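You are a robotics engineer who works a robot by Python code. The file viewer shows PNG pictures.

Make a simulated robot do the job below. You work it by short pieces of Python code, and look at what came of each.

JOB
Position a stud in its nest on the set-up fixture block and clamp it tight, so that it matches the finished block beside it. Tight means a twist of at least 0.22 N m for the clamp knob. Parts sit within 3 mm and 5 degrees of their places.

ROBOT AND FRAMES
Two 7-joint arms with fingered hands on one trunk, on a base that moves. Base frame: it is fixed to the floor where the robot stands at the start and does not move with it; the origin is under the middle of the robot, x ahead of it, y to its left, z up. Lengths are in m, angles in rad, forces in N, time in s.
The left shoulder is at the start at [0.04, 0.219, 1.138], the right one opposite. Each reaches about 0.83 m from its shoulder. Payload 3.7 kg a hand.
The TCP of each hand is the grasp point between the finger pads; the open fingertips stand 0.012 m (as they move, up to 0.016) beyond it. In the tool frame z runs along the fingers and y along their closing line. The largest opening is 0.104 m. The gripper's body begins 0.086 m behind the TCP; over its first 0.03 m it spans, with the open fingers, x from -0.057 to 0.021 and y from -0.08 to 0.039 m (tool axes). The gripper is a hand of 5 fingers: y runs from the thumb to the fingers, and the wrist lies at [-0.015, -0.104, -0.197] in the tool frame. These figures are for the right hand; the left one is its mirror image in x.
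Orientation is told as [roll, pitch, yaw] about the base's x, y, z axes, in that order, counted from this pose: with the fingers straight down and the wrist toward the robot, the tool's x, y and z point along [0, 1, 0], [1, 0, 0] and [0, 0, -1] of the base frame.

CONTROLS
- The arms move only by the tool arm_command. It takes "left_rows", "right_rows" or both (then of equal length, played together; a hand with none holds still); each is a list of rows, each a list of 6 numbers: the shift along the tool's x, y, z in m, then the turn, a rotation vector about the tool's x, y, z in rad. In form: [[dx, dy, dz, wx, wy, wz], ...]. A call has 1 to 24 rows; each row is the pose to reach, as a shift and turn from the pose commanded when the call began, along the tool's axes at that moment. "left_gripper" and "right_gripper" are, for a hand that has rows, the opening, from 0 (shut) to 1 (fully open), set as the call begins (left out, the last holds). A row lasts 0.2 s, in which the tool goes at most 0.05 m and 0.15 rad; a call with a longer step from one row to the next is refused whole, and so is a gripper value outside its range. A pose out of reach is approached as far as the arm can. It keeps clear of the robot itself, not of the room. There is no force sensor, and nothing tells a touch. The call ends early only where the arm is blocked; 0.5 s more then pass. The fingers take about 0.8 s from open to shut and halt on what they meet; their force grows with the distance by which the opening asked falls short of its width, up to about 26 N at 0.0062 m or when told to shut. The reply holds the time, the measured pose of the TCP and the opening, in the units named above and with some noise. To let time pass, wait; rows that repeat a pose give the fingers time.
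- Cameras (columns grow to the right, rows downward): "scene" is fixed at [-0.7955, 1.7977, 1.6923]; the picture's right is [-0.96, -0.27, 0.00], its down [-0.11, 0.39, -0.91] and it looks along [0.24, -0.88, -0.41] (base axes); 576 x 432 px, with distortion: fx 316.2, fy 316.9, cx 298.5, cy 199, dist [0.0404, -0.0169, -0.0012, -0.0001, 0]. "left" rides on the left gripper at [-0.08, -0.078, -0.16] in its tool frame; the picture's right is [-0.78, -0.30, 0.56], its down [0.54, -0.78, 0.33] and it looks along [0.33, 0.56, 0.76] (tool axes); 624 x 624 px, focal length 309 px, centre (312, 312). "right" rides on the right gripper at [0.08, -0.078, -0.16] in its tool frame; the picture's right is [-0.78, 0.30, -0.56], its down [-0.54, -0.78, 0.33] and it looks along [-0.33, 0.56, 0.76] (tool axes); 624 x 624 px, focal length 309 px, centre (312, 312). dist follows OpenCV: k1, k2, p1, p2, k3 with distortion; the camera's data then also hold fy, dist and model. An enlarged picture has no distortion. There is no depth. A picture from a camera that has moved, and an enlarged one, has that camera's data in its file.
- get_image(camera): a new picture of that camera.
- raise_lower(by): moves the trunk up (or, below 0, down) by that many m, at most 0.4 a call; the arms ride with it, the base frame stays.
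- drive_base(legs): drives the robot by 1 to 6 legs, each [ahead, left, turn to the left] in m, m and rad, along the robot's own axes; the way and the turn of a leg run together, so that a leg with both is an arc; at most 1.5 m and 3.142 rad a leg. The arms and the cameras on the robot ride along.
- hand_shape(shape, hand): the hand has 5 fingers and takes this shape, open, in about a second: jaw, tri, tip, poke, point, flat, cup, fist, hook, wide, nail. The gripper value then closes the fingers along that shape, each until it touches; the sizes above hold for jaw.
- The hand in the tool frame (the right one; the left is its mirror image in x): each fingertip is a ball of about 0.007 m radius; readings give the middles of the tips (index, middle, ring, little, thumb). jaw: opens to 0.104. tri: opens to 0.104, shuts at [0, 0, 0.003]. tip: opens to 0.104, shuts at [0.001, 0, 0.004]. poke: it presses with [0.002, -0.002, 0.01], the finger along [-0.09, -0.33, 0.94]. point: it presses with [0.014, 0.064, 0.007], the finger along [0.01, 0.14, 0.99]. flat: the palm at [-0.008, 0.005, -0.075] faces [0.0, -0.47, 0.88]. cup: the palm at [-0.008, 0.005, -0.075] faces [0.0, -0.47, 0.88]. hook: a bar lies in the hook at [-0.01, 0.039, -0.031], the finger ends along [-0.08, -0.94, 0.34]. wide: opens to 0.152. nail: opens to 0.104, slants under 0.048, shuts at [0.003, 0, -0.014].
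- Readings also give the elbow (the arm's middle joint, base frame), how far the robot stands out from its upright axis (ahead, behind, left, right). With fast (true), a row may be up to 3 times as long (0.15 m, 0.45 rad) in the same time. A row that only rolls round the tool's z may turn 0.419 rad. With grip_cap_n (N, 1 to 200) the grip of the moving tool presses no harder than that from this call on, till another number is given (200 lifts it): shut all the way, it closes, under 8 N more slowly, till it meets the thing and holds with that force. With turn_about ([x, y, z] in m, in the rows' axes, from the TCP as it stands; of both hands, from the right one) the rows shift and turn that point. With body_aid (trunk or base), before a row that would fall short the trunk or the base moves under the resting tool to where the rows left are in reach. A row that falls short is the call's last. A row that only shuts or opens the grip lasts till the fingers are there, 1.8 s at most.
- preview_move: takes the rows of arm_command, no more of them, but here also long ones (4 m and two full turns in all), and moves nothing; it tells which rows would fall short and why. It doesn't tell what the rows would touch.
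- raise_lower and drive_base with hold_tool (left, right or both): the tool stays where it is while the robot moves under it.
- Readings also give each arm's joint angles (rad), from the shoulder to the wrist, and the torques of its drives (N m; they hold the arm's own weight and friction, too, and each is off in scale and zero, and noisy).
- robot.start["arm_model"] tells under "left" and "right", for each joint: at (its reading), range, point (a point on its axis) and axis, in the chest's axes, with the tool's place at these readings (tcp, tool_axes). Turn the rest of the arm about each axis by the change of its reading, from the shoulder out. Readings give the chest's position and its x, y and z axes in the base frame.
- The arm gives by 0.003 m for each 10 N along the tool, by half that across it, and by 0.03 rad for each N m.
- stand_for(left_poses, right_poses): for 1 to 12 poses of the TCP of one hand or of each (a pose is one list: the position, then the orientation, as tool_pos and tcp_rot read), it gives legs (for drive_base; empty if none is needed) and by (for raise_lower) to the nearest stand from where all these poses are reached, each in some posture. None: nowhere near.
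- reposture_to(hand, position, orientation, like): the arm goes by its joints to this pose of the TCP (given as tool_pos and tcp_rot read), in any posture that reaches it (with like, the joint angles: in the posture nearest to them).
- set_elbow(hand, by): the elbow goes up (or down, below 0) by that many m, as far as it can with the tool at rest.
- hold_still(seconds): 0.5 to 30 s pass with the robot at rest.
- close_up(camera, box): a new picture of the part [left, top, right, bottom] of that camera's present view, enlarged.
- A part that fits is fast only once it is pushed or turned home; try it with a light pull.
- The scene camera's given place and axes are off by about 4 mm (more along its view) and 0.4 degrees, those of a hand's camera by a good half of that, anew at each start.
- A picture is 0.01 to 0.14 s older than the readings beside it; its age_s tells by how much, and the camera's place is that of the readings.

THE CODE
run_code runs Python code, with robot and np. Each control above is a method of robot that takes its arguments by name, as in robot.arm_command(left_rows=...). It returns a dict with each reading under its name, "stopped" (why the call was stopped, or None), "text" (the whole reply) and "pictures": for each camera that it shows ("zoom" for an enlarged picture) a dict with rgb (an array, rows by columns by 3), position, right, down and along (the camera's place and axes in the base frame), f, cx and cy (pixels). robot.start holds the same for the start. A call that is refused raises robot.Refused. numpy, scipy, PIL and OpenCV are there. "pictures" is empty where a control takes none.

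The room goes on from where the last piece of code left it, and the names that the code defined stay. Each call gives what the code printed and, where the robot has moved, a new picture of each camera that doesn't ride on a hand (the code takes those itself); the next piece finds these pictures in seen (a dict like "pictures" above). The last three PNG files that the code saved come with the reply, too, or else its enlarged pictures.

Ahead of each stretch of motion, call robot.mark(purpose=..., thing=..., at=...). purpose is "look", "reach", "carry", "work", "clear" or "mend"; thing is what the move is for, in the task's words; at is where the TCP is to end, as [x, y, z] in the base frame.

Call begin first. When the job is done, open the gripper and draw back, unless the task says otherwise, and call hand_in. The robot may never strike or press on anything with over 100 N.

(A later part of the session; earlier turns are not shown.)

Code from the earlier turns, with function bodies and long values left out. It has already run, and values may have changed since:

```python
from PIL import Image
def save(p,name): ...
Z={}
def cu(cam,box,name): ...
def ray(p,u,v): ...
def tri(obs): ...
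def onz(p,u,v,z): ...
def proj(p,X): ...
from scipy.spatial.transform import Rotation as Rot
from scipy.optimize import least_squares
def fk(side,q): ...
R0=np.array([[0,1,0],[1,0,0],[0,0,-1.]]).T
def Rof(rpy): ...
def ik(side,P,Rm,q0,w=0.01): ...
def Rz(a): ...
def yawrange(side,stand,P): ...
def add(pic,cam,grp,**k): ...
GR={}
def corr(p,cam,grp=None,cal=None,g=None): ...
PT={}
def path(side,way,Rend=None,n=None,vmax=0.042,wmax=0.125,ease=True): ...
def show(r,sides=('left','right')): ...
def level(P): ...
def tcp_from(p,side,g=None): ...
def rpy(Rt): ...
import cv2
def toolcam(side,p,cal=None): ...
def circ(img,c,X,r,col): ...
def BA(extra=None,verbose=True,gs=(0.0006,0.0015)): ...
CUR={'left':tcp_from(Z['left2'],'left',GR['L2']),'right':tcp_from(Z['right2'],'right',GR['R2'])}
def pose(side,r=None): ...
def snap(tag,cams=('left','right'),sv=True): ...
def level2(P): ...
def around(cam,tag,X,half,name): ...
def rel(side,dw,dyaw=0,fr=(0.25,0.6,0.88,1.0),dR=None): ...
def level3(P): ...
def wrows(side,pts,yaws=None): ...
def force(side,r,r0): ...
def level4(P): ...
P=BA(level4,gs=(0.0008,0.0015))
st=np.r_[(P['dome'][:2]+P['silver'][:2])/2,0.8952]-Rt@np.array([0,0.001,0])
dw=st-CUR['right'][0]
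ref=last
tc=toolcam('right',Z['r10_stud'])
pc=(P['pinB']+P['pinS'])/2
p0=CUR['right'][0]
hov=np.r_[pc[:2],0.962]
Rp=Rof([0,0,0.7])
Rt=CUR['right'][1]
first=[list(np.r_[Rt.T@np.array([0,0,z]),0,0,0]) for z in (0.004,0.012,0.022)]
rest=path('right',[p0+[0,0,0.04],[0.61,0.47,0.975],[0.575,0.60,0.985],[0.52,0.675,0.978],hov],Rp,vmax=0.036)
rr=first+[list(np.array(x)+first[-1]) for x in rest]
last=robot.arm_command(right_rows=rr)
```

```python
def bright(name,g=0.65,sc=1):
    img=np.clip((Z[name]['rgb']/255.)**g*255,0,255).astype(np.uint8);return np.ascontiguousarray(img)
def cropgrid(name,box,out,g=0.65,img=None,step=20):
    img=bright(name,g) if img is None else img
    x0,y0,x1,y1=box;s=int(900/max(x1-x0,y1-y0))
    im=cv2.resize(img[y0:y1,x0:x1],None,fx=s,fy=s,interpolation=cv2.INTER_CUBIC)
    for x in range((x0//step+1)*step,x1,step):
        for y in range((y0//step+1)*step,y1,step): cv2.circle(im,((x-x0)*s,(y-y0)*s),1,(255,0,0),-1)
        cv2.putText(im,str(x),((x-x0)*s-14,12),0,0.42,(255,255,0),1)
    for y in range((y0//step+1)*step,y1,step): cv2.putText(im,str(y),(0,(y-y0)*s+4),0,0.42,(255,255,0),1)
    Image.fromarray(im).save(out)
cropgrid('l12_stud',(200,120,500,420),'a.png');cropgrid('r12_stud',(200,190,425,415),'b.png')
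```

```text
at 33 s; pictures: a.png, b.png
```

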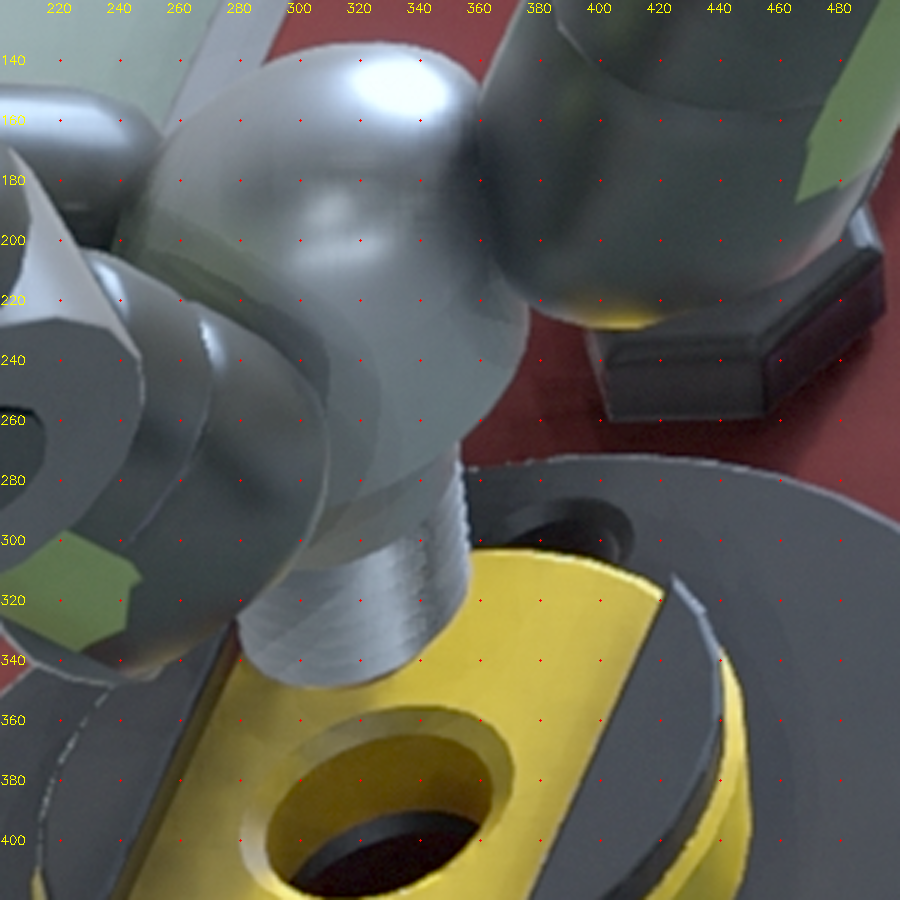

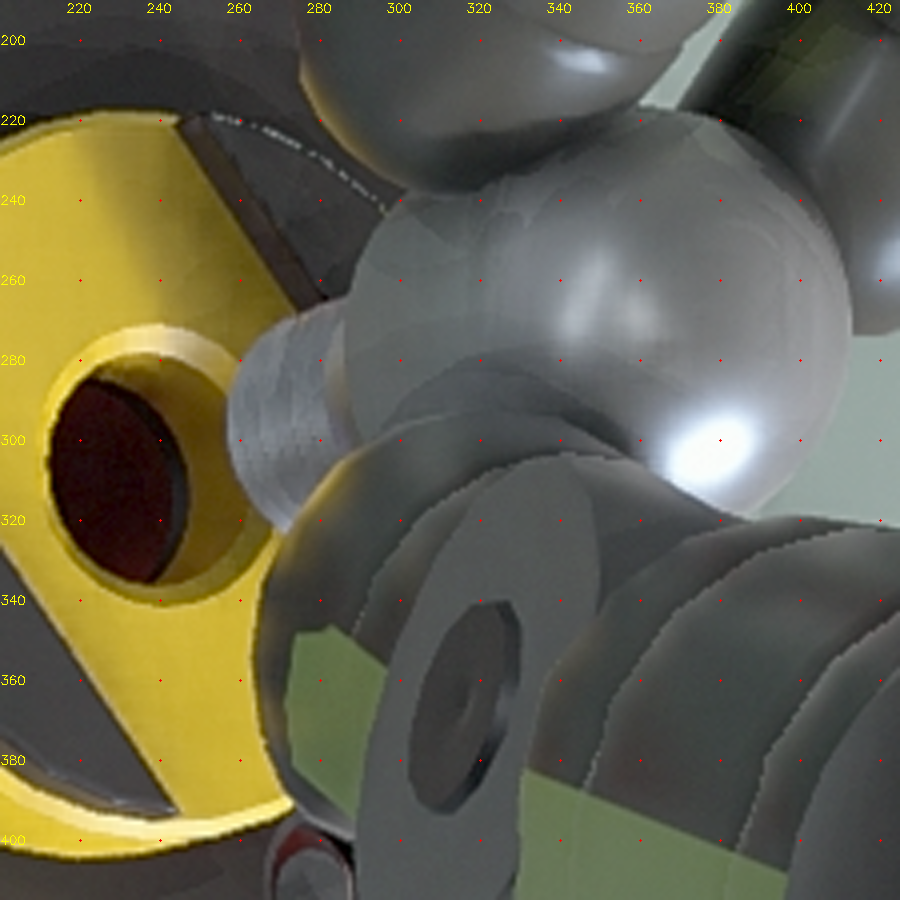

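```python
from scipy.spatial import ConvexHull
def projN(p,X):
    d=np.asarray(X)-p['position'];w=d@p['along'];return np.c_[p['cx']+p['f']*(d@p['right'])/w,p['cy']+p['f']*(d@p['down'])/w]
def ring(c,ax,r,n=72):
    ax=np.array(ax,float);ax/=np.linalg.norm(ax);a=np.cross(ax,[1,0,0]);a/=np.linalg.norm(a);b=np.cross(ax,a);t=np.linspace(0,2*np.pi,n,endpoint=False)
    return np.array(c)+r*(np.outer(np.cos(t),a)+np.outer(np.sin(t),b))
def hulld(uv,pts):
    h=ConvexHull(uv);return (np.asarray(pts,float)@h.equations[:,:2].T+h.equations[:,2]).max(1)
def drawhull(img,uv,col):
    h=ConvexHull(uv);cv2.polylines(img,[(uv[h.vertices]*16).astype(np.int32)],True,col,1,cv2.LINE_AA,4)
add('l9_block','left','L9')
add('l12_stud','left','L12',nhole=(326,388.5),nbush=(278,538))
add('r12_stud','right','R12',nhole=(240,305.5),nbush=(154,216),sFL=(149,54),bFL=(207,90))
add('r12_wide','right','R12',sNL=(42,243),sNR=(286,599),bNL=(86,259),bNR=(322,562),heel=(418,449),tab2=(507,452),rkA=(532,503))
def level5(P):
    r=level4(P);pc=(P['pinB']+P['pinS'])/2
    r.extend((P['nhole']-pc)[:2]/0.0003);r.extend((P['nbush']-P['pinB'])[:2]/0.0003)
    r.append((P['nhole'][2]-P['nbush'][2]-(P['y2hole'][2]-P['y2bush'][2]))/0.0001)
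    return r
P=BA(level5,gs=(0.0008,0.0015),verbose=False)
for n in('nhole','nbush','pinB','pinS','rod','heel','bFL'): print(n,P[n])
cl=corr(Z['l12_stud'],'left','L12');cr=corr(Z['r12_stud'],'right','R12')
def studpts(x):
    c=x[:3];ax=np.array([x[3],x[4],1.]);ax/=np.linalg.norm(ax);Rh,hc,L_,rs=x[5:9]
    head=np.vstack([ring(c+ax*Rh*np.sin(t),ax,Rh*np.cos(t)) for t in np.linspace(0,1.5,14)]+[ring(c-ax*hc,ax,Rh)])
    sh=np.vstack([ring(c-ax*hc,ax,rs),ring(c-ax*(hc+L_),ax,rs)])
    return head,sh,c-ax*(hc+L_)
HL=[(254,164),(270,150),(288,141),(305,135.5),(325,134),(345,138),(358,146),(244,183),(376,228),(372,244),(364,257),(354,266),(340,276)]
SL=[(354,275),(356,300),(356,316),(348,330),(335,341),(320,348),(305,349),(290,344),(281,334)]
HR=[(360,217),(375,218.5),(390,227),(403,243),(411,260),(413,275),(409,295),(400,309),(390,317),(300,240),(291,253),(286,270),(286,285),(289,299)]
SR=[(284,264.5),(274,268),(264,275),(258,287),(257,299),(261,312),(270,321)]
def f(x):
    h,s,_=studpts(x)
    return np.r_[hulld(projN(cl,h),HL),hulld(projN(cl,s),SL),hulld(projN(cr,h),HR),hulld(projN(cr,s),SR),(x[5]-0.008)/0.0005,(x[6]-0.007)/0.002]
s=least_squares(f,np.r_[pc[:2],0.957,0,0,0.008,0.007,0.014,0.0045],x_scale=[.001]*3+[.1,.1]+[.001]*4,diff_step=None)
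print(s.x,s.fun.round(1));h,sh,tip=studpts(s.x);print('tip',tip,'off',tip-P['nhole'],'tilt deg',np.degrees(s.x[3:5]))
for nm,c,o in(('l12_stud',cl,'a.png'),('r12_stud',cr,'b.png')):
    img=bright(nm);drawhull(img,projN(c,h),(255,0,0));drawhull(img,projN(c,sh),(0,255,0));drawhull(img,projN(c,ring(P['nhole'],[0,0,1],0.0058)),(0,255,255));Image.fromarray(img).save(o)
```

```text
nhole [0.4704 0.6814 0.9202]
nbush [0.4659 0.7023 0.9123]
pinB [0.4657 0.7024 0.9092]
pinS [0.4749 0.6603 0.9089]
rod [0.4801 0.6364 0.9573]
heel [0.4868 0.6052 0.9429]
bFL [0.4941 0.7225 0.8999]
[ 0.4707  0.68    0.9581 -0.0049 -0.0135  0.0084  0.0081  0.0158  0.005 ] [ 1.9  1.1 -0.5 -0.8 -0.8  0.2  0.7 -0.4 -1.  -0.2  0.6 -0.1 -0.3  0.8  0.2 -0.2 -0.2  0.5  1.3  0.3 -1.  -0.1  0.2  1.   0.  -1.6 -0.7 -0.   0.7  0.6 -0.4
 -0.2 -0.3 -0.   0.2  0.6  0.2  0.3 -0.2 -0.5 -0.3 -0.1 -0.9  0.8  0.5]
tip [0.4708 0.6803 0.9342] off [ 0.0004 -0.001   0.014 ] tilt deg [-0.2824 -0.7722]
at 33 s; pictures: a.png, b.png
```

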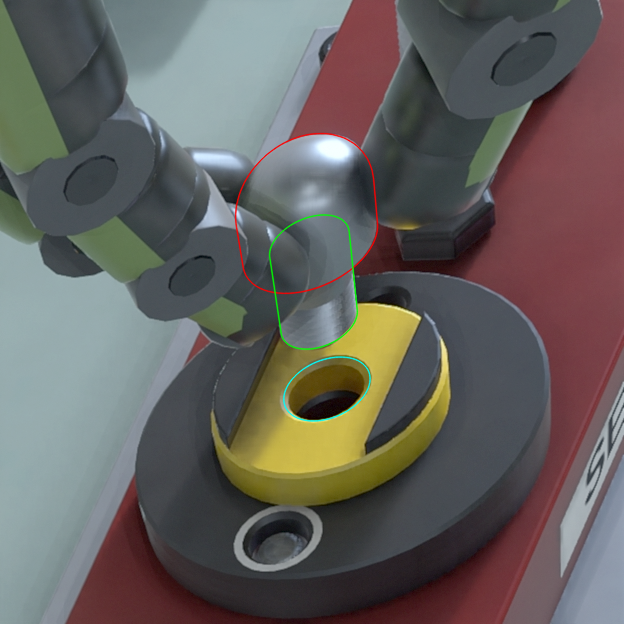

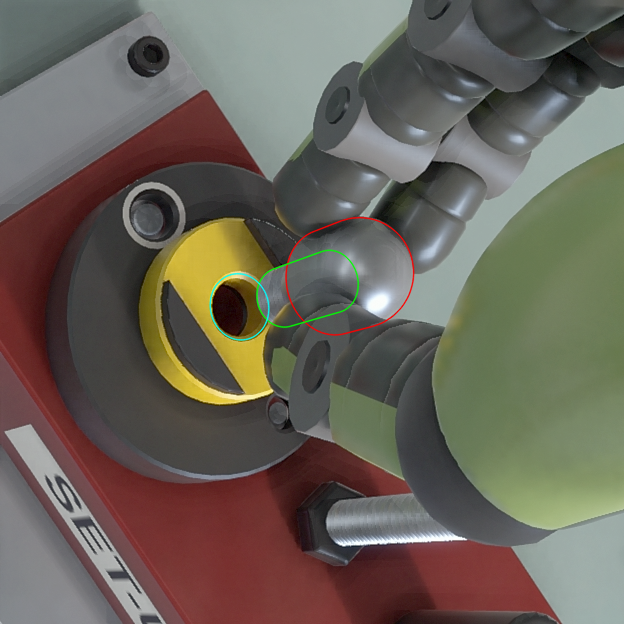

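```python
ref=last
c=np.array([-0.0003,0.0011,0])
last=robot.arm_command(right_rows=wrows('right',[c*0.7+[0,0,-0.004],c+[0,0,-0.009],c+[0,0,-0.013],c+[0,0,-0.016],c+[0,0,-0.019]]))
show(last,['right']);print(force('right',last,ref));snap('13',sv=False)
cu('right',[215,305,365,455],'r13_stud');around('left','12',np.r_[pc[:2],0.937],52,'l13_stud');print()
```

```text
t 35.0 stopped None
right [0.4701, 0.6844, 0.943] [0.0, 0.001, 0.693] open 0.0076 elbow [0.4053, 0.3093, 1.1497]
  q [1.595, 0.216, -1.602, 1.684, -2.114, 1.201, -2.053] tau [15.16, 0.41, 6.25, 0.62, -0.71, -0.28, 0.22]
  tips [[0.0087, 0.0065, 0.0044], [-0.0089, 0.011, 0.0034], [-0.0247, -0.0036, -0.0662], [-0.0367, -0.0038, -0.07], [-0.0001, -0.0141, 0.0034]]
[-1.4335 -1.506   1.4457]
left cam tcp [0.4312 0.9008 1.036 ] [-0.0049 -0.0018 -0.446 ]
right cam tcp [0.469  0.6819 0.9431] [0.0003 0.0016 0.6948]
r13_stud 4.16 times; it has an f, cx and cy of its own (624, 624, 3)
l13_stud 6.00 times; it has an f, cx and cy of its own (624, 624, 3)
at 35 s; pictures: scene, r13_stud.png, l13_stud.png
```

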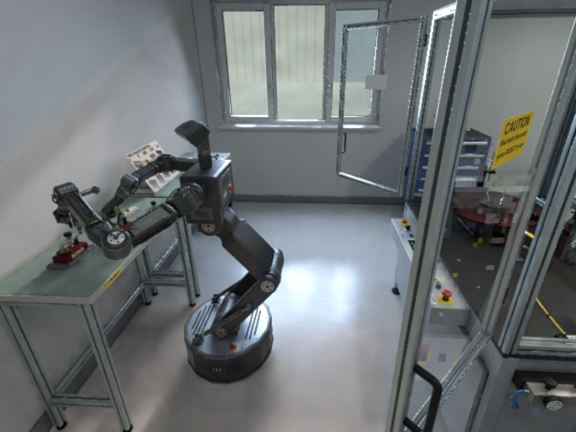

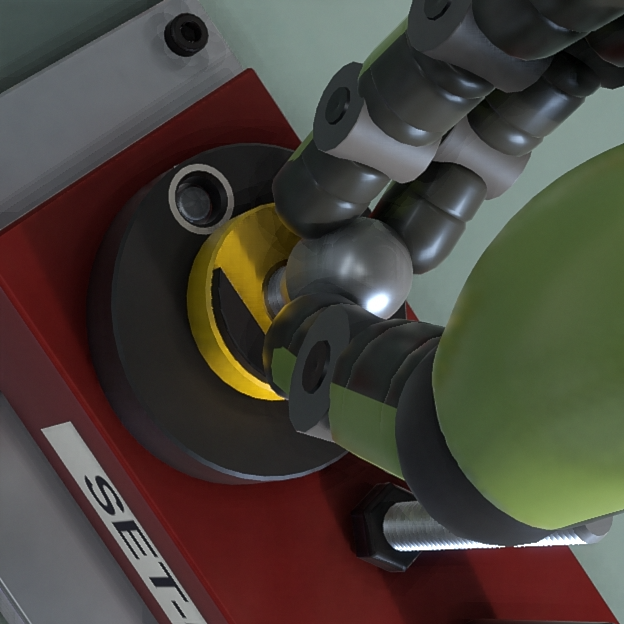

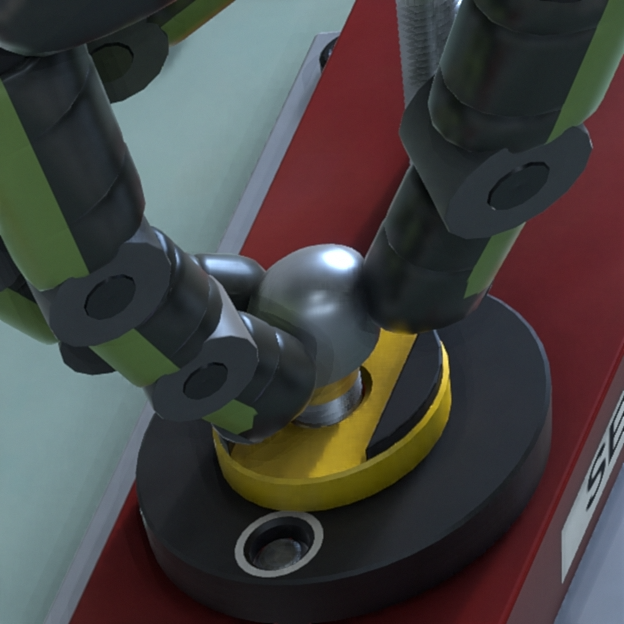

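```python
last=robot.arm_command(right_rows=wrows('right',[[0,0,-0.003],[0,0,-0.006],[0,0,-0.008]]))
show(last,['right']);print(force('right',last,ref))
robot.mark(purpose='clear',thing='steel ball stud',at=[pc[0],pc[1],0.99])
last=robot.arm_command(right_rows=[[0,0,0,0,0,0]],right_gripper=0.3)
snap('14',sv=False);around('left','12',np.r_[pc[:2],0.937],52,'l14_stud')
cl=corr(Z['l14_stud'],'left','L12');img=bright('l14_stud');h,sh,tip=studpts(np.r_[P['nhole']+[0,0,0.0081],0,0,s.x[5:]]);drawhull(img,projN(cl,h),(255,0,0));Image.fromarray(img).save('a.png')
show(last,['right'])
```

```text
t 35.9 stopped None
right [0.4705, 0.6845, 0.9357] [-0.001, 0.0, 0.693] open 0.0094 elbow [0.405, 0.3089, 1.1443]
  q [1.581, 0.216, -1.613, 1.686, -2.133, 1.189, -2.046] tau [14.73, -0.38, 5.68, 0.24, -0.66, -0.16, 0.15]
  tips [[0.0098, 0.0079, 0.0024], [-0.0089, 0.011, 0.0034], [-0.0247, -0.0036, -0.0662], [-0.0367, -0.0038, -0.07], [-0.0008, -0.0143, 0.002]]
[-1.8739 -1.603   3.0416]
left cam tcp [0.4312 0.9008 1.0361] [-0.0049 -0.0018 -0.4462]
right cam tcp [0.4701 0.6846 0.9346] [-0.0001  0.0013  0.6947]
l14_stud 6.00 times; it has an f, cx and cy of its own (624, 624, 3)
t 37.4 stopped None
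right [0.4703, 0.6833, 0.9349] [-0.001, 0.0, 0.693] open 0.0336 elbow [0.4072, 0.3101, 1.1458]
  q [1.581, 0.216, -1.613, 1.684, -2.133, 1.189, -2.046] tau [15.51, 0.39, 6.33, 0.55, -0.5, -0.16, 0.11]
  tips [[0.0083, 0.0227, 0.0035], [-0.0091, 0.0234, 0.0041], [-0.025, -0.0066, -0.056], [-0.0375, -0.0078, -0.0635], [0.0002, -0.0233, 0.0027]]
at 37 s; pictures: scene, l14_stud.png, a.png
```

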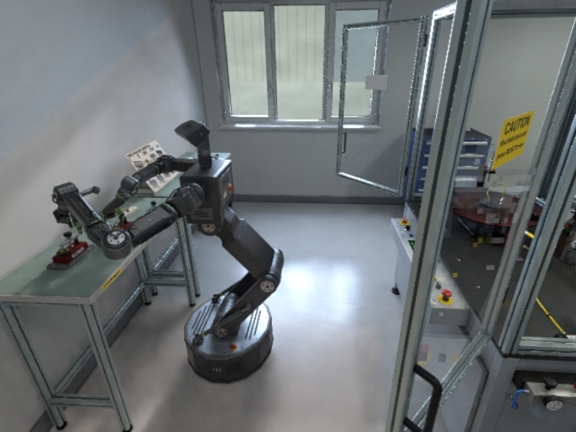

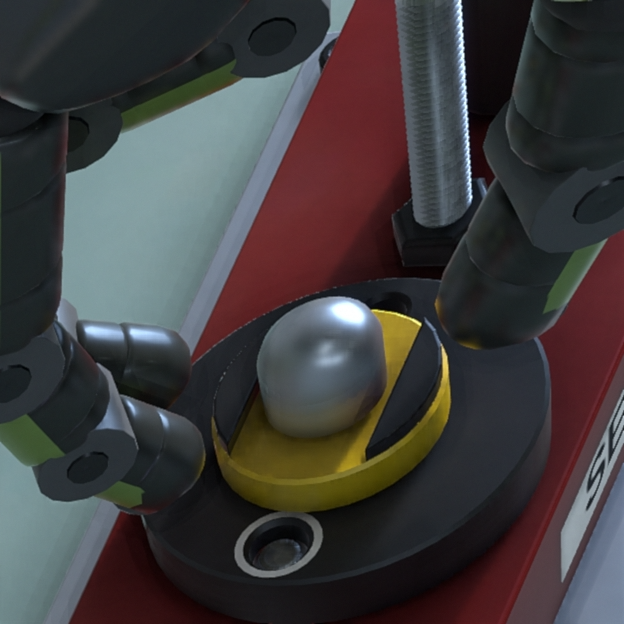

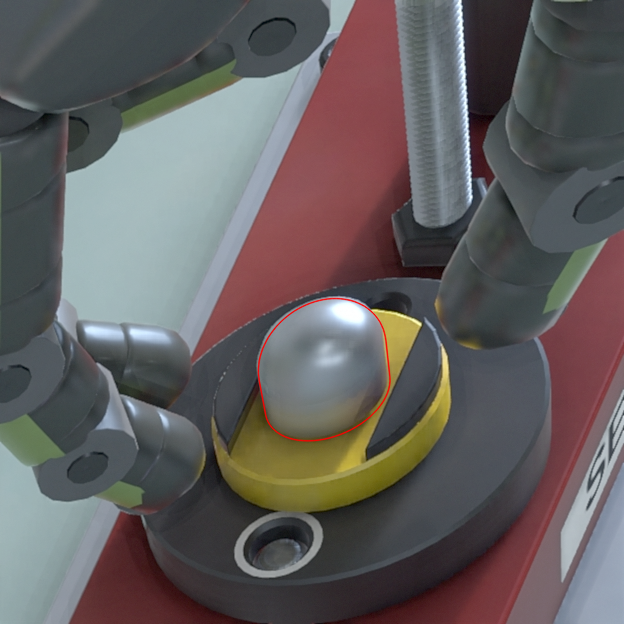

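```python
sd=(P['n1']+P['n2'])/2-P['h2'];saz=np.arctan2(sd[1],sd[0]);syaw=saz-np.pi/2;print(np.degrees(saz),syaw)
CUR['right']=(np.array([0.4702,0.6835,0.9350]),Rof([-0.0005,0.0005,0.694]));p0=CUR['right'][0];Rt=CUR['right'][1]
first=[list(np.r_[Rt.T@np.array([0,0,z]),0,0,0]) for z in (0.012,0.034)]
CUR['right']=(p0+[0,0,0.034],Rt)
h1=P['h1']
rest=path('right',[[0.472,0.66,0.995],[0.48,0.58,0.995],[0.49,0.48,0.96],[h1[0],h1[1],0.905]],Rof([0,0,syaw]),vmax=0.04,wmax=0.14)
rr=first+[list(np.array(x)+first[-1]) for x in rest]
print(len(rr),robot.preview_move(right_rows=rr)['text'])
robot.mark(purpose='reach',thing='clamp strap',at=[h1[0],h1[1],0.874])
last=robot.arm_command(right_rows=rr,right_gripper=0.44)
show(last,['right']);snap('15',sv=False)
cu('right',[170,280,370,480],'r15_strap');around('left','15',h1,60,'l15_strap');save(Z['right15'],'right.png')
print([proj(corr(Z['r15_strap'],'right'),P[n]).round(1) for n in('h1','h2','n1','n2')])
```

```text
47.14095897046822 -0.7480313802126698
16 every row is in reach
right fingertips at the last pose, as now bent (base frame): [[0.517, 0.438, 0.902], [0.504, 0.424, 0.901], [0.471, 0.433, 0.96], [0.462, 0.425, 0.968], [0.476, 0.463, 0.902]]
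t 41.0 stopped None
right [0.4939, 0.4458, 0.9043] [0.001, -0.002, -0.744] open 0.0459 elbow [0.3963, 0.2197, 1.1746]
  q [1.705, 0.496, -1.859, 1.927, -1.991, 1.785, -0.778] tau [14.05, -0.85, 4.97, 0.33, -0.49, 0.67, 0.1]
  tips [[0.0085, 0.0296, 0.0031], [-0.0084, 0.0301, 0.0045], [-0.0252, -0.0072, -0.0548], [-0.0358, -0.009, -0.0614], [0.0002, -0.0303, 0.0036]]
left cam tcp [0.4314 0.9007 1.0361] [-0.005  -0.0019 -0.4462]
right cam tcp [0.4927 0.4472 0.9038] [ 0.0013 -0.0016 -0.7461]
r15_strap 3.12 times; it has an f, cx and cy of its own (624, 624, 3)
l15_strap 5.20 times; it has an f, cx and cy of its own (624, 624, 3)
[array([340. , 300.2]), array([448.8, 362.7]), array([111.9, 204. ]), array([143.2, 151. ])]
at 41 s; pictures: scene, r15_strap.png, l15_strap.png, right.png
```

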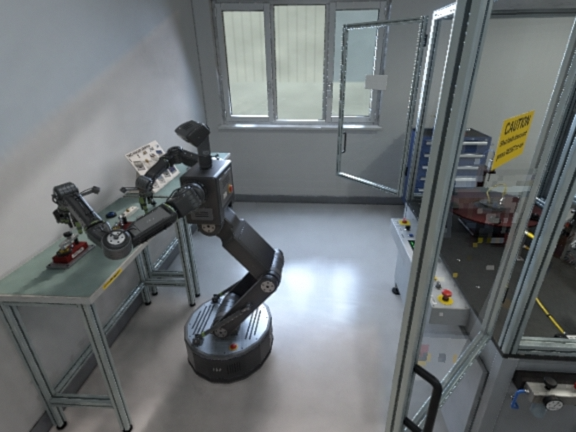

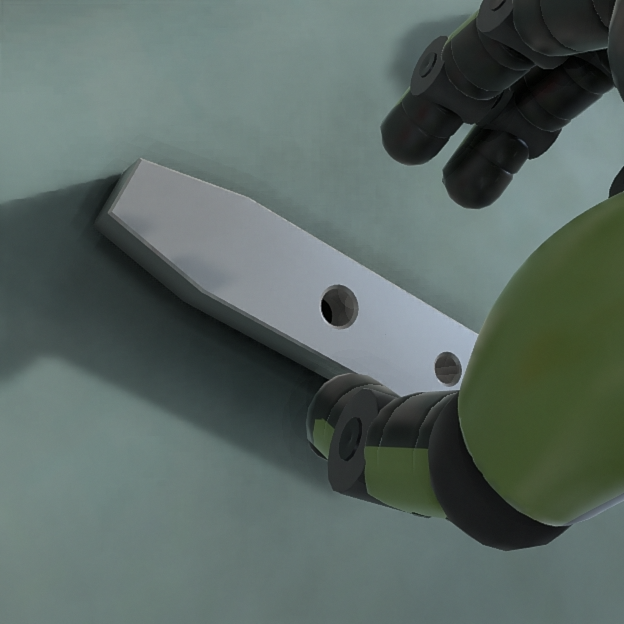

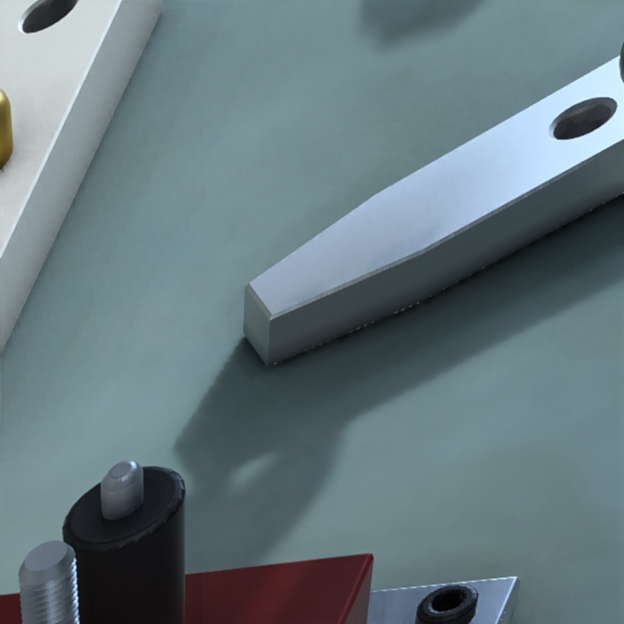

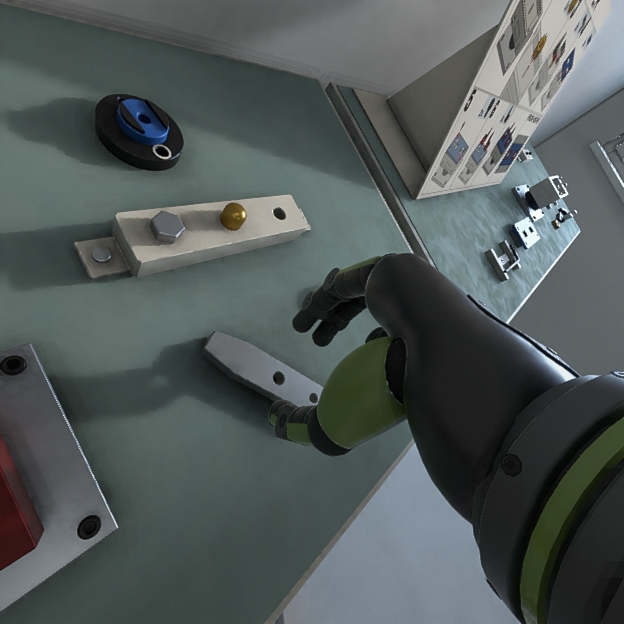

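```python
def pnp(obs,cam,gs=(0.001,0.002)):
    """obs: list of (pic,point,u,v); gives the group correction"""
    def f(g):
        r=[]
        for pic,X,u,v in obs:
            X=PT[X] if isinstance(X,str) else X
            r.extend((proj(corr(Z[pic],cam,g=g),X)-[u,v])/max(1.0,Z[pic]['f']/1500))
        return np.r_[r,g[:3]/gs[0],g[3:]/gs[1]]
    s=least_squares(f,np.zeros(6),x_scale=0.001);print('pnp',s.x,s.fun[:-6].round(1));return s.x
g=pnp([('r15_strap','h1',339,306.5),('r15_strap','h2',448,368),('r15_strap','n1',108.5,211),('r15_strap','n2',141,158),('right15','sNR',88.5,526),('right15','sFR',11.5,364),('right15','tab2',102,254),('right15','bbush',162.5,151.5)],'right')
CUR['right']=tcp_from(Z['right15'],'right',g);print(CUR['right'][0],rpy(CUR['right'][1]))
dw=np.r_[h1[:2],0.8732]-CUR['right'][0];print(dw)
ref=last
last=robot.arm_command(right_rows=rel('right',dw,dyaw=syaw-rpy(CUR['right'][1])[2]))
show(last,['right']);print(force('right',last,ref));snap('16',cams=['right'],sv=False)
cu('right',[190,280,370,460],'r16_strap')
tc=toolcam('right',Z['r16_strap']);print(proj(tc,[0,0,0.0007]))
```

```text
pnp [ 0.0006 -0.0011 -0.0001  0.0014 -0.0009 -0.0008] [-0.8 -0.5 -0.9  0.5  1.6 -0.8  0.5 -1.  -0.2  2.1  0.5  0.7 -1.   0.5 -0.9  0.5]
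[0.4938 0.4467 0.9046] [ 0.0019 -0.002  -0.7444]
[-0.0015  0.0001 -0.0314]
t 42.1 stopped None
right [0.4921, 0.4475, 0.8735] [0.001, -0.002, -0.75] open 0.0459 elbow [0.3975, 0.2245, 1.1559]
  q [1.648, 0.48, -1.895, 1.911, -2.046, 1.756, -0.74] tau [14.12, -0.69, 4.98, 0.58, -0.36, 0.7, 0.18]
  tips [[0.0085, 0.0296, 0.0031], [-0.0084, 0.0301, 0.0045], [-0.0252, -0.0072, -0.0548], [-0.0358, -0.009, -0.0614], [0.0002, -0.0303, 0.0036]]
[ 0.6097  0.0378 -0.3351]
right cam tcp [0.492  0.4482 0.8722] [-0.001  -0.0017 -0.7509]
r16_strap 3.47 times; it has an f, cx and cy of its own (624, 624, 3)
[388.3397 301.2502]
at 42 s; pictures: scene, r16_strap.png
```

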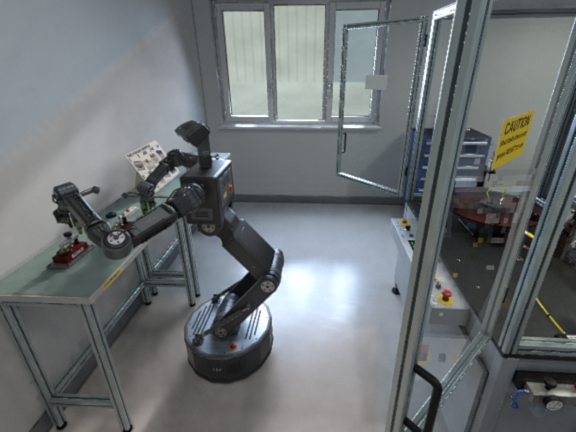

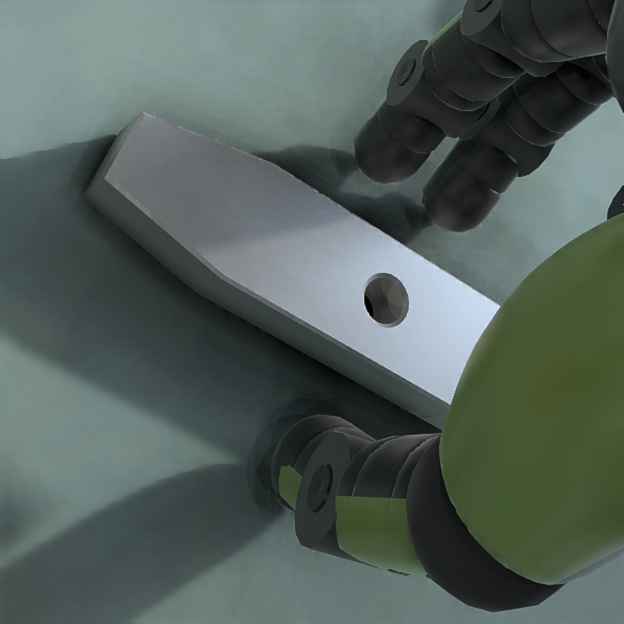

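```python
last=robot.arm_command(right_rows=[[0,0,0,0,0,0]],right_gripper=0.0,grip_cap_n=16)
show(last,['right']);print(force('right',last,ref));snap('17',cams=['right'],sv=False)
cu('right',[190,280,370,460],'r17_strap');print()
```

```text
t 43.8 stopped None
right [0.4922, 0.4473, 0.874] [0.001, -0.002, -0.75] open 0.0201 elbow [0.3975, 0.2245, 1.1559]
  q [1.648, 0.48, -1.894, 1.911, -2.044, 1.756, -0.742] tau [13.77, -0.38, 4.88, 0.85, -0.34, 0.63, 0.16]
  tips [[0.0087, 0.0142, 0.0037], [-0.0086, 0.0147, 0.0043], [-0.0252, -0.0072, -0.0548], [-0.0358, -0.009, -0.0614], [0.0002, -0.0221, 0.0028]]
[ 0.6946 -0.1019  0.1541]
right cam tcp [0.4922 0.4481 0.8727] [-0.0008 -0.0019 -0.7514]
r17_strap 3.47 times; it has an f, cx and cy of its own (624, 624, 3)
at 44 s; pictures: scene, r17_strap.png
```

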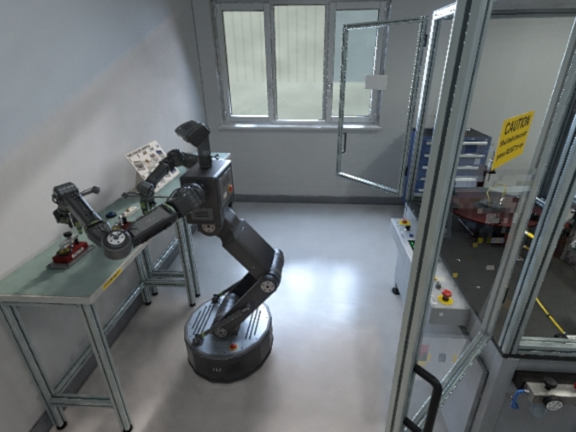

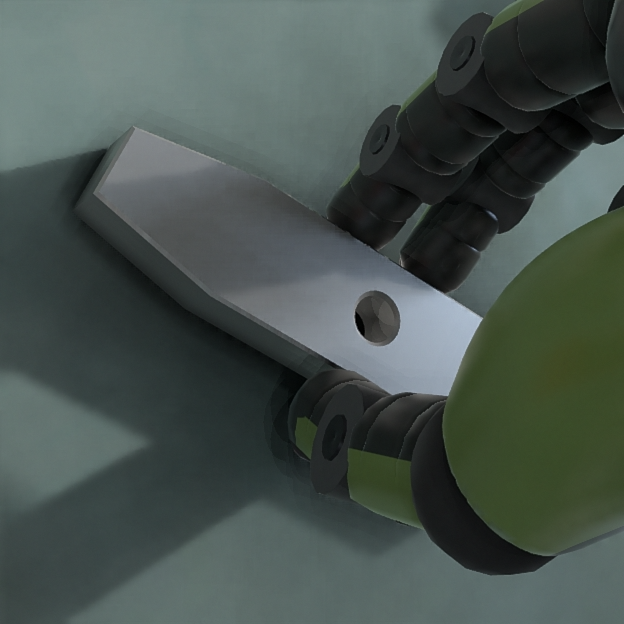

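```python
tc=toolcam('right',Z['r17_strap'])
a1=onz(tc,377.5,317.5,0.0007);an=(onz(tc,94,193,0.0007)+onz(tc,133,127,0.0007))/2;print(a1,an,np.linalg.norm(an-a1))
d=P['pinB']-P['heel'];az=np.arctan2(d[1],d[0]);dd=R0@(an-a1);yaw=az-np.arctan2(dd[1],dd[0]);print(yaw)
Rp=Rof([0,0,yaw]);hov=np.r_[(P['rod']-Rp@np.r_[a1[:2],0])[:2],0.977];print(hov)
CUR['right']=(np.array([0.4922,0.4472,0.8732]),Rof([0.0003,-0.0018,-0.7505]))
rr=path('right',[[0.4922,0.449,0.90],[0.491,0.49,0.97],[0.486,0.57,0.992],hov],Rp,vmax=0.03)
print(len(rr),robot.preview_move(right_rows=rr)['text'])
robot.mark(purpose='carry',thing='clamp strap',at=[hov[0],hov[1],0.949])
last=robot.arm_command(right_rows=rr)
show(last,['right']);snap('18',sv=False)
cu('right',[190,280,370,460],'r18_strap');around('left','18',[0.478,0.645,0.955],65,'l18_strap');cu('right',[130,250,450,570],'r18_wide');print()
```

```text
[ 0.0009 -0.0039  0.0007] [ 0.0554 -0.0038  0.0007] 0.05443411765345263
0.2145688522172533
[0.4841 0.6362 0.977 ]
12 every row is in reach
right fingertips at the last pose, as now bent (base frame): [[0.496, 0.648, 0.973], [0.5, 0.63, 0.973], [0.482, 0.61, 1.032], [0.482, 0.598, 1.039], [0.462, 0.631, 0.974]]
t 47.0 stopped None
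right [0.4843, 0.6368, 0.9786] [0.005, -0.003, 0.218] open 0.0178 elbow [0.3987, 0.3048, 1.2125]
  q [1.803, 0.225, -1.726, 1.751, -2.025, 1.398, -1.557] tau [14.89, 1.14, 6.23, 0.1, -0.76, 0.06, 0.21]
  tips [[0.0087, 0.0142, 0.0037], [-0.0086, 0.0147, 0.0043], [-0.0246, -0.0035, -0.0657], [-0.0373, -0.0054, -0.0702], [0.0016, -0.0188, 0.0022]]
left cam tcp [0.4313 0.9006 1.0362] [-0.0046 -0.0019 -0.4463]
right cam tcp [0.4834 0.6369 0.9779] [ 0.0036 -0.0023  0.2166]
r18_strap 3.47 times; it has an f, cx and cy of its own (624, 624, 3)
l18_strap 4.80 times; it has an f, cx and cy of its own (624, 624, 3)
r18_wide 1.95 times; it has an f, cx and cy of its own (624, 624, 3)
at 47 s; pictures: scene, r18_strap.png, l18_strap.png, r18_wide.png
```

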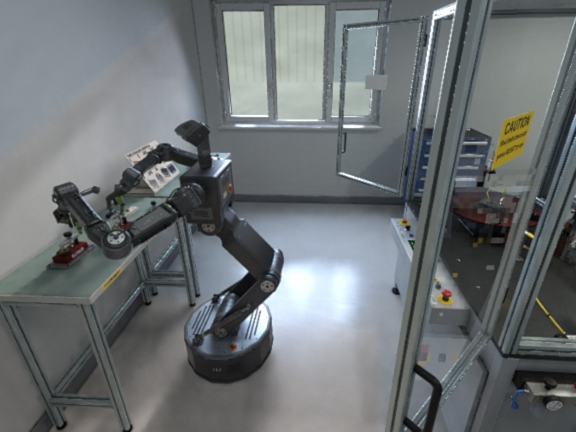

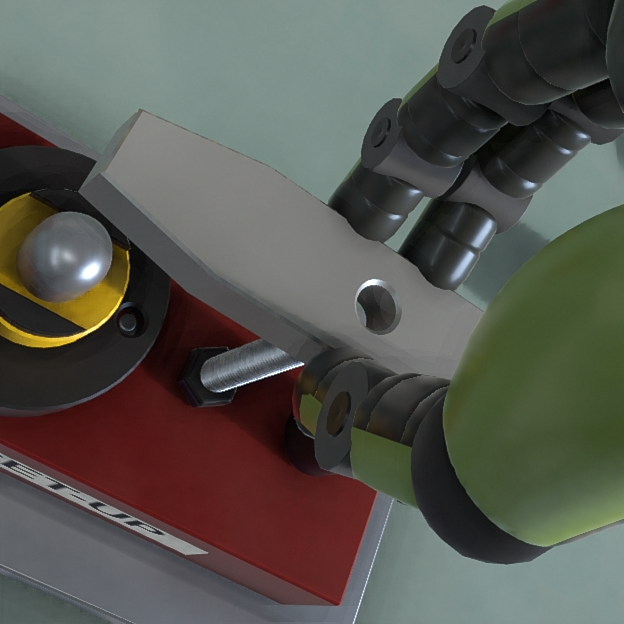

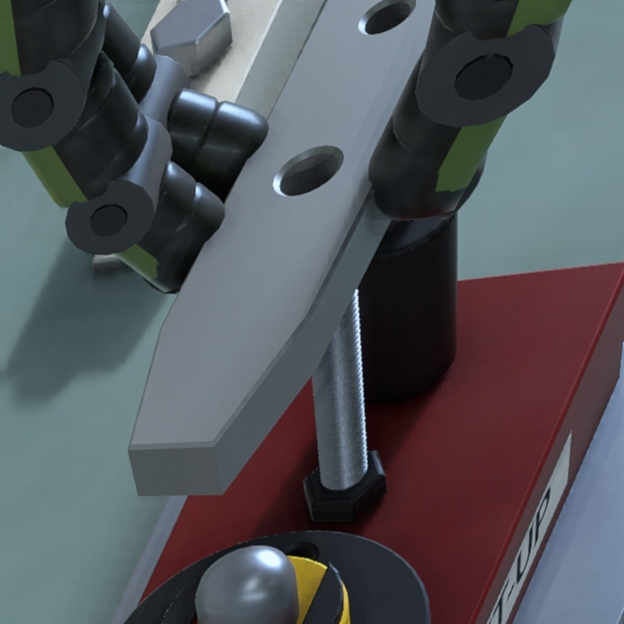

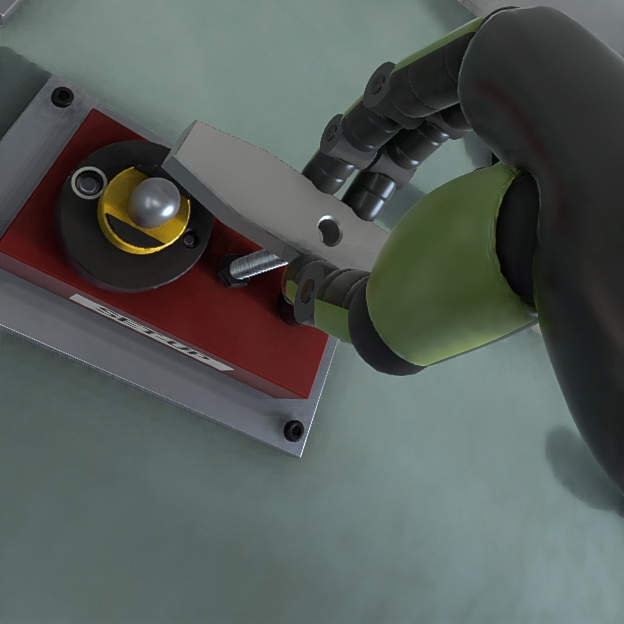

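```python
cropgrid('l18_strap',(100,290,400,590),'a.png',g=0.8);cropgrid('r18_strap',(60,80,420,440),'b.png',g=0.8);around('left','18',[0.478,0.645,0.93],104,'l18_wide');print()
```

```text
l18_wide 3.00 times; it has an f, cx and cy of its own (624, 624, 3)
at 47 s; pictures: a.png, b.png, l18_wide.png
```

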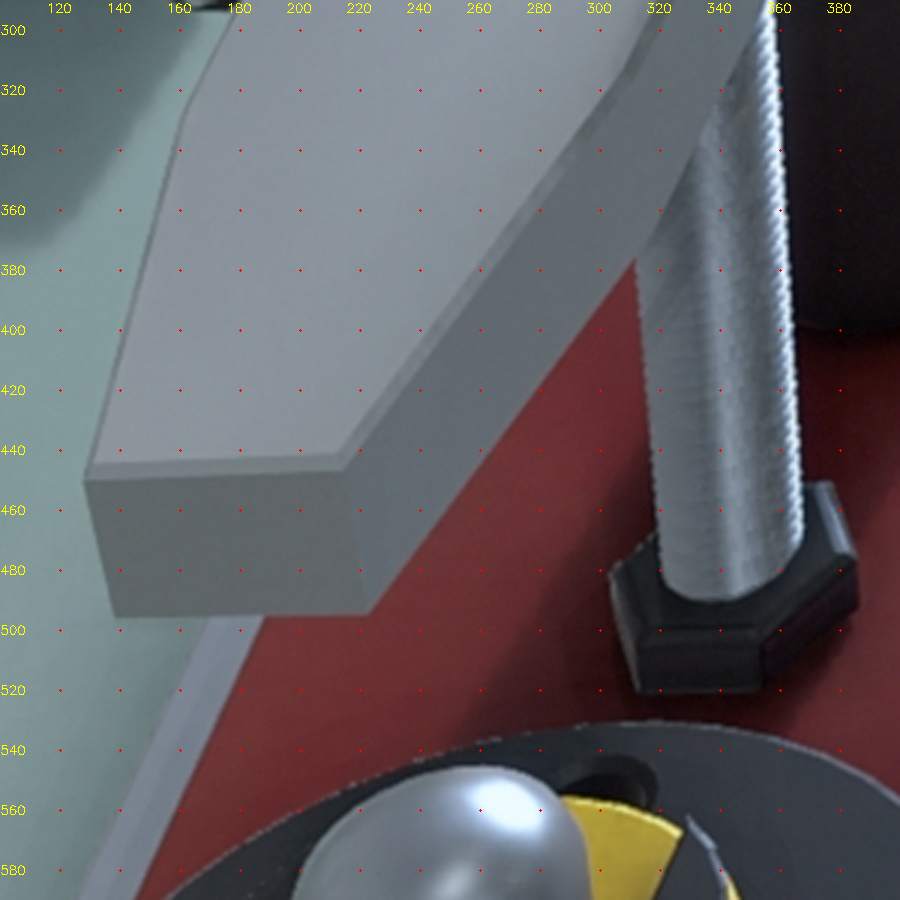

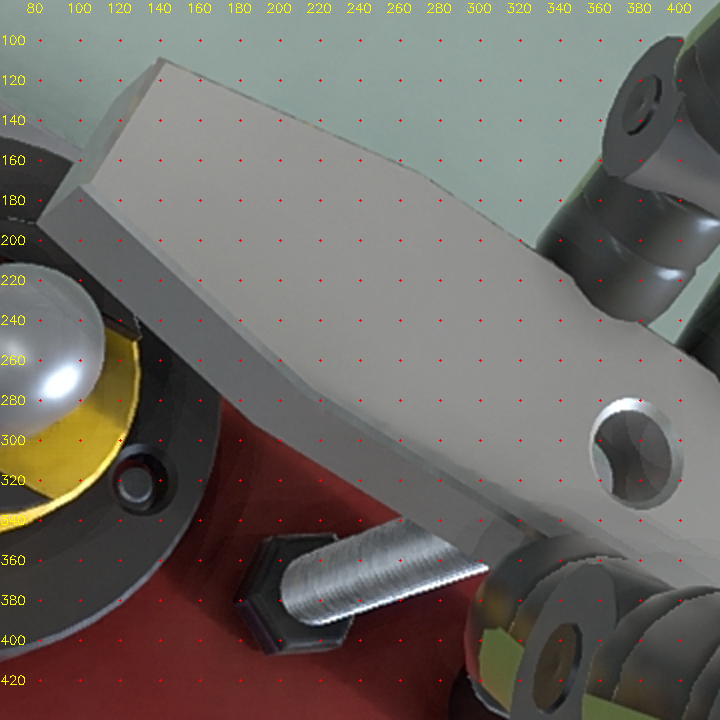

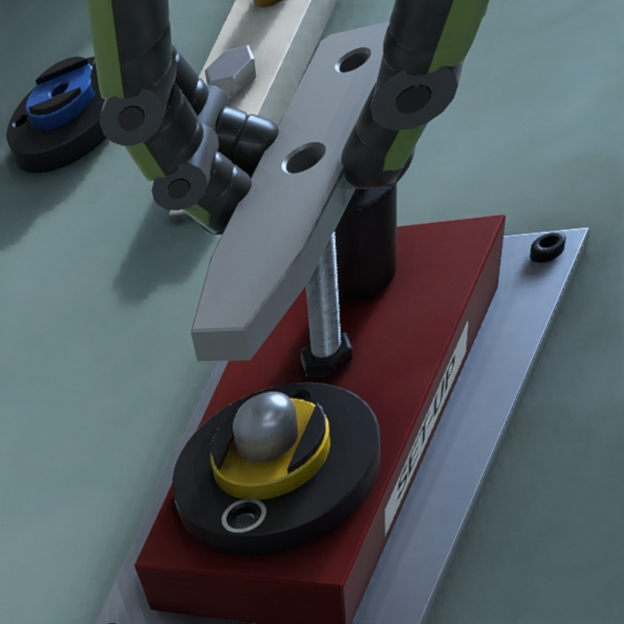

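```python
gL=pnp([('l18_wide','nbush',244,515.5),('l18_wide','bNR',505,215),('l18_wide','sNR',547,243),('l18_wide','bFL',135,567),('l18_wide','bNL',344,586),('l18_wide','bluehole',60,89)],'left')
gR=pnp([('r18_wide','nbush',88.5,183),('r18_wide','sFL',63,96),('r18_wide','sNR',295,431),('r18_wide','bFL',93,108),('r18_wide','bNR',307,399),('r18_strap',np.r_[P['pinS'][:2],0.9123],130.5,319.5)],'right')
def smodel(m):
    Ln,wn,t,xs,W,c=m
    return dict(h1=(0,0,0),h2=(-0.032,0,0),NTf=(Ln-c,wn-c*.8,0),NTt=(Ln-c,-wn+c*.8,0),NBf=(Ln,wn,t),NBt=(Ln,-wn,t),STf=(xs,W-c,0),STt=(xs,-W+c,0),SBt=(xs,-W,t))
rest_obs=[(toolcam('right',Z['r16_strap']),dict(h1=(386,299.5),NTf=(144,114),NTt=(105,177),NBt=(86,195),STf=(274,164),STt=(222,272),SBt=(197,291)))]
air=[(corr(Z['l18_strap'],'left',g=gL),dict(NTf=(131.5,444.5),NTt=(212.5,441),NBf=(139,496),NBt=(222.5,494.5),STf=(163,327),STt=(304,315),h1=(308,170),h2=(387,15.5))),
     (corr(Z['r18_strap'],'right',g=gR),dict(NTf=(142,112),NTt=(105,173),NBt=(78.5,191),h1=(378,306),STf=(271,167),SBt=(188,294),STt=(216,274)))]
Rdes=Rof([0,0,az-np.pi/2])
def res(views,M,p,Rm):
    return np.concatenate([(proj(c,p+Rm@np.array(M[n]))-u)*(0.5 if n[0]=='S' else 1) for c,o in views for n,u in o.items()])
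def f(x):
    M=smodel(x[:6])
    return np.r_[res(rest_obs,M,np.r_[x[6:8],0.0007],Rz(x[8])),res(air,M,x[9:12],Rdes@Rot.from_rotvec(x[12:15]).as_matrix()),(x[5]-0.0008)/0.0003]
s2=least_squares(f,np.r_[0.055,0.007,0.012,0.028,0.013,0.0008,0,0,0,P['rod'][:2],0.977,0,0,0],x_scale=0.001)
x=s2.x;SM=x[:6];print(x[:9],s2.fun.round(1));print('h1',x[9:12],'rot deg (about nose axis, finger axis, down)',np.degrees(x[12:15]))
Rs=Rdes@Rot.from_rotvec(x[12:15]).as_matrix()
print('bottom of hole',x[9:12]+Rs@[0,0,SM[2]]-P['rod'],'h2',x[9:12]+Rs@[-0.032,0,SM[2]]-P['heel'])
print(tcp_from(Z['right18'],'right',gR)[0])
```

```text
pnp [ 0.0005 -0.0004 -0.0007 -0.0002 -0.0014 -0.0003] [-1.   0.7 -0.9  0.1  0.4  1.6 -1.7 -1.5  3.4 -0.8 -0.5 -0.6]
pnp [ 0.001   0.0001 -0.0002  0.0004  0.0003 -0.0005] [ 0.3 -0.4 -1.2 -0.3 -0.2 -0.   0.6 -0.3  0.6 -0.6  0.2  0.9]
[ 0.0548  0.0068  0.0112  0.03    0.0117  0.0004  0.0005  0.0001 -0.0081] [ 0.4  0.1 -0.6 -0.8  3.4 -0.7 -3.1  0.7 -0.4  0.3  0.8  1.1 -0.8 -0.4 -0.2  0.4  0.1  0.6  0.3 -0.9 -0.5 -0.9  0.1 -0.1  1.5 -0.5 -0.1  1.3 -0.5 -0.6  0.
 -0.3 -0.4 -0.9  0.6  1.   0.1  0.9 -0.8  0.5 -0.2 -1.7 -0.2  0.1 -1.4]
h1 [0.4822 0.6367 0.9766] rot deg (about nose axis, finger axis, down) [0.4364 0.2007 1.7935]
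bottom of hole [0.002  0.0004 0.0081] h2 [0.0011 0.0001 0.0224]
[0.4838 0.6361 0.9786]
at 47 s; pictures: none, as the robot has not moved
```

```python
cu('right',[200,290,330,420],'r18_nose')
def drawstrap(img,c,p,Rm,m=None):
    Ln,wn,t,xs,W,cc=SM if m is None else m
    out=np.array([(Ln,wn),(Ln,-wn),(xs,-W),(-0.044,-W),(-0.044,W),(xs,W)])
    for z,col in((cc,(255,0,0)),(t,(0,255,0))):
        uv=projN(c,p+np.c_[out,np.full(6,z)]@Rm.T);cv2.polylines(img,[(uv*16).astype(np.int32)],True,col,1,cv2.LINE_AA,4)
    for xx,r_ in((0,0.005),(-0.032,0.0042)):
        drawhull(img,projN(c,ring(p+Rm@[xx,0,0],Rm[:,2],r_)),(0,255,255))
for nm,cam,g,o in(('r18_nose','right',gR,'a.png'),('l18_strap','left',gL,'b.png')):
    img=bright(nm,0.8);c=corr(Z[nm],cam,g=g);drawstrap(img,c,x[9:12],Rs)
    drawhull(img,projN(c,np.vstack([ring(P['rod'],[0,0,1],0.004),ring(P['rod']-[0,0,0.052],[0,0,1],0.004)])),(255,255,0));Image.fromarray(img).save(o)
```

```text
r18_nose 4.80 times; it has an f, cx and cy of its own (624, 624, 3)
at 47 s; pictures: r18_nose.png, a.png, b.png
```

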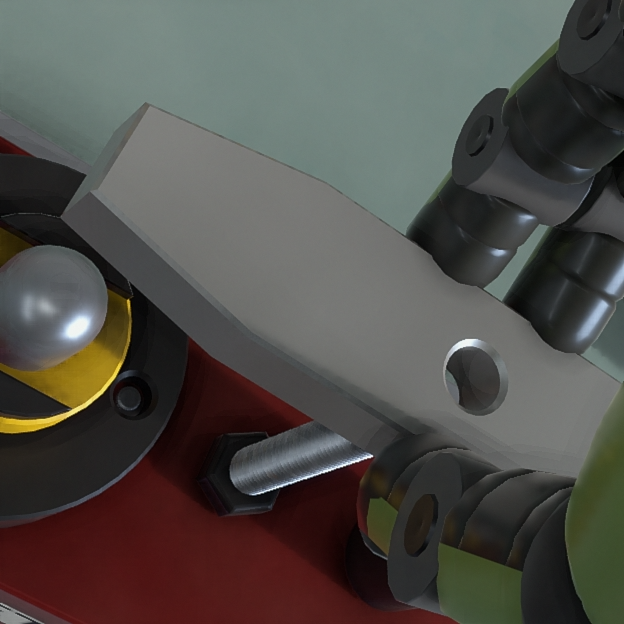

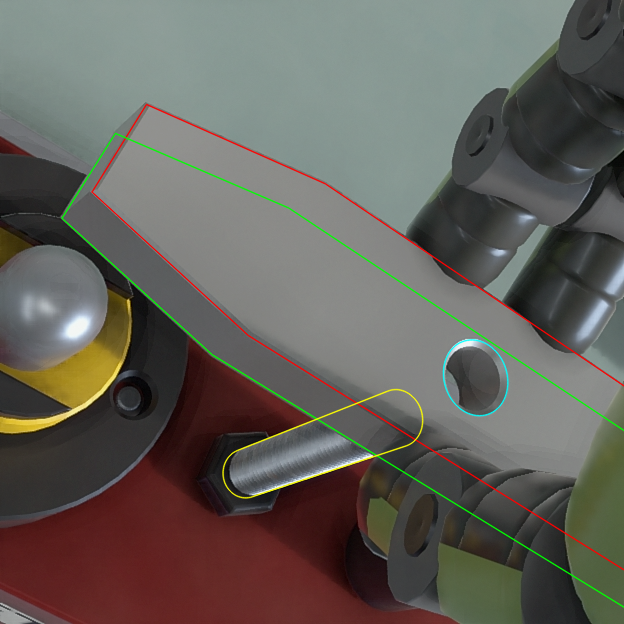

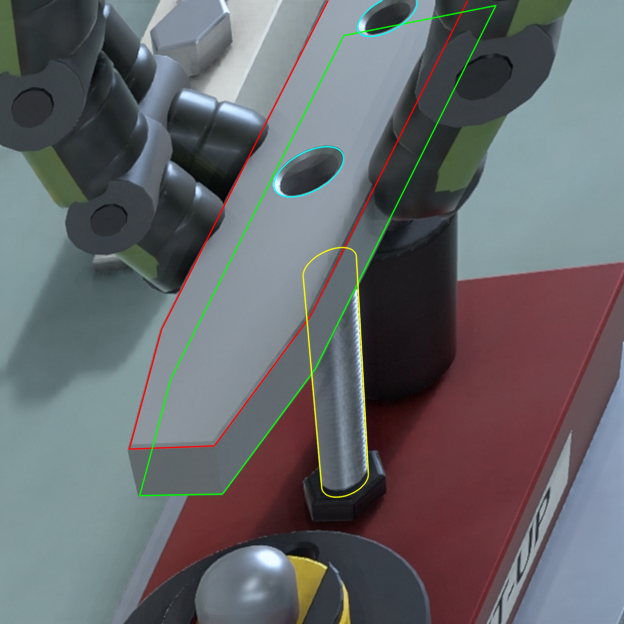

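```python
ref=last
c=np.array([-0.0019,-0.0004,0]);dy=0.03
last=robot.arm_command(right_rows=wrows('right',[c*0.7+[0,0,-0.002],c+[0,0,-0.005],c+[0,0,-0.008],c+[0,0,-0.011],c+[0,0,-0.015],c+[0,0,-0.019]],[dy*0.7]+[dy]*5))
show(last,['right']);print(force('right',last,ref));snap('19',sv=False)
cu('right',[200,290,330,420],'r19_nose');around('left','18',[0.478,0.645,0.945],65,'l19_strap');cu('right',[130,250,450,570],'r19_wide');print()
```

```text
t 48.5 stopped None
right [0.4817, 0.6354, 0.958] [0.002, -0.004, 0.246] open 0.0178 elbow [0.4013, 0.3028, 1.2005]
  q [1.773, 0.232, -1.752, 1.773, -2.065, 1.368, -1.553] tau [14.44, -0.65, 5.8, 0.85, -0.21, 0.09, 0.15]
  tips [[0.0088, 0.0162, 0.0039], [-0.0086, 0.0147, 0.0043], [-0.0246, -0.0035, -0.0657], [-0.0373, -0.0054, -0.0702], [0.0016, -0.0188, 0.0022]]
[2.376  0.7139 0.8285]
left cam tcp [0.4314 0.9008 1.036 ] [-0.005  -0.0018 -0.4462]
right cam tcp [0.481  0.6369 0.9584] [ 0.0025 -0.0017  0.247 ]
r19_nose 4.80 times; it has an f, cx and cy of its own (624, 624, 3)
l19_strap 4.80 times; it has an f, cx and cy of its own (624, 624, 3)
r19_wide 1.95 times; it has an f, cx and cy of its own (624, 624, 3)
at 49 s; pictures: scene, r19_nose.png, l19_strap.png, r19_wide.png
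```

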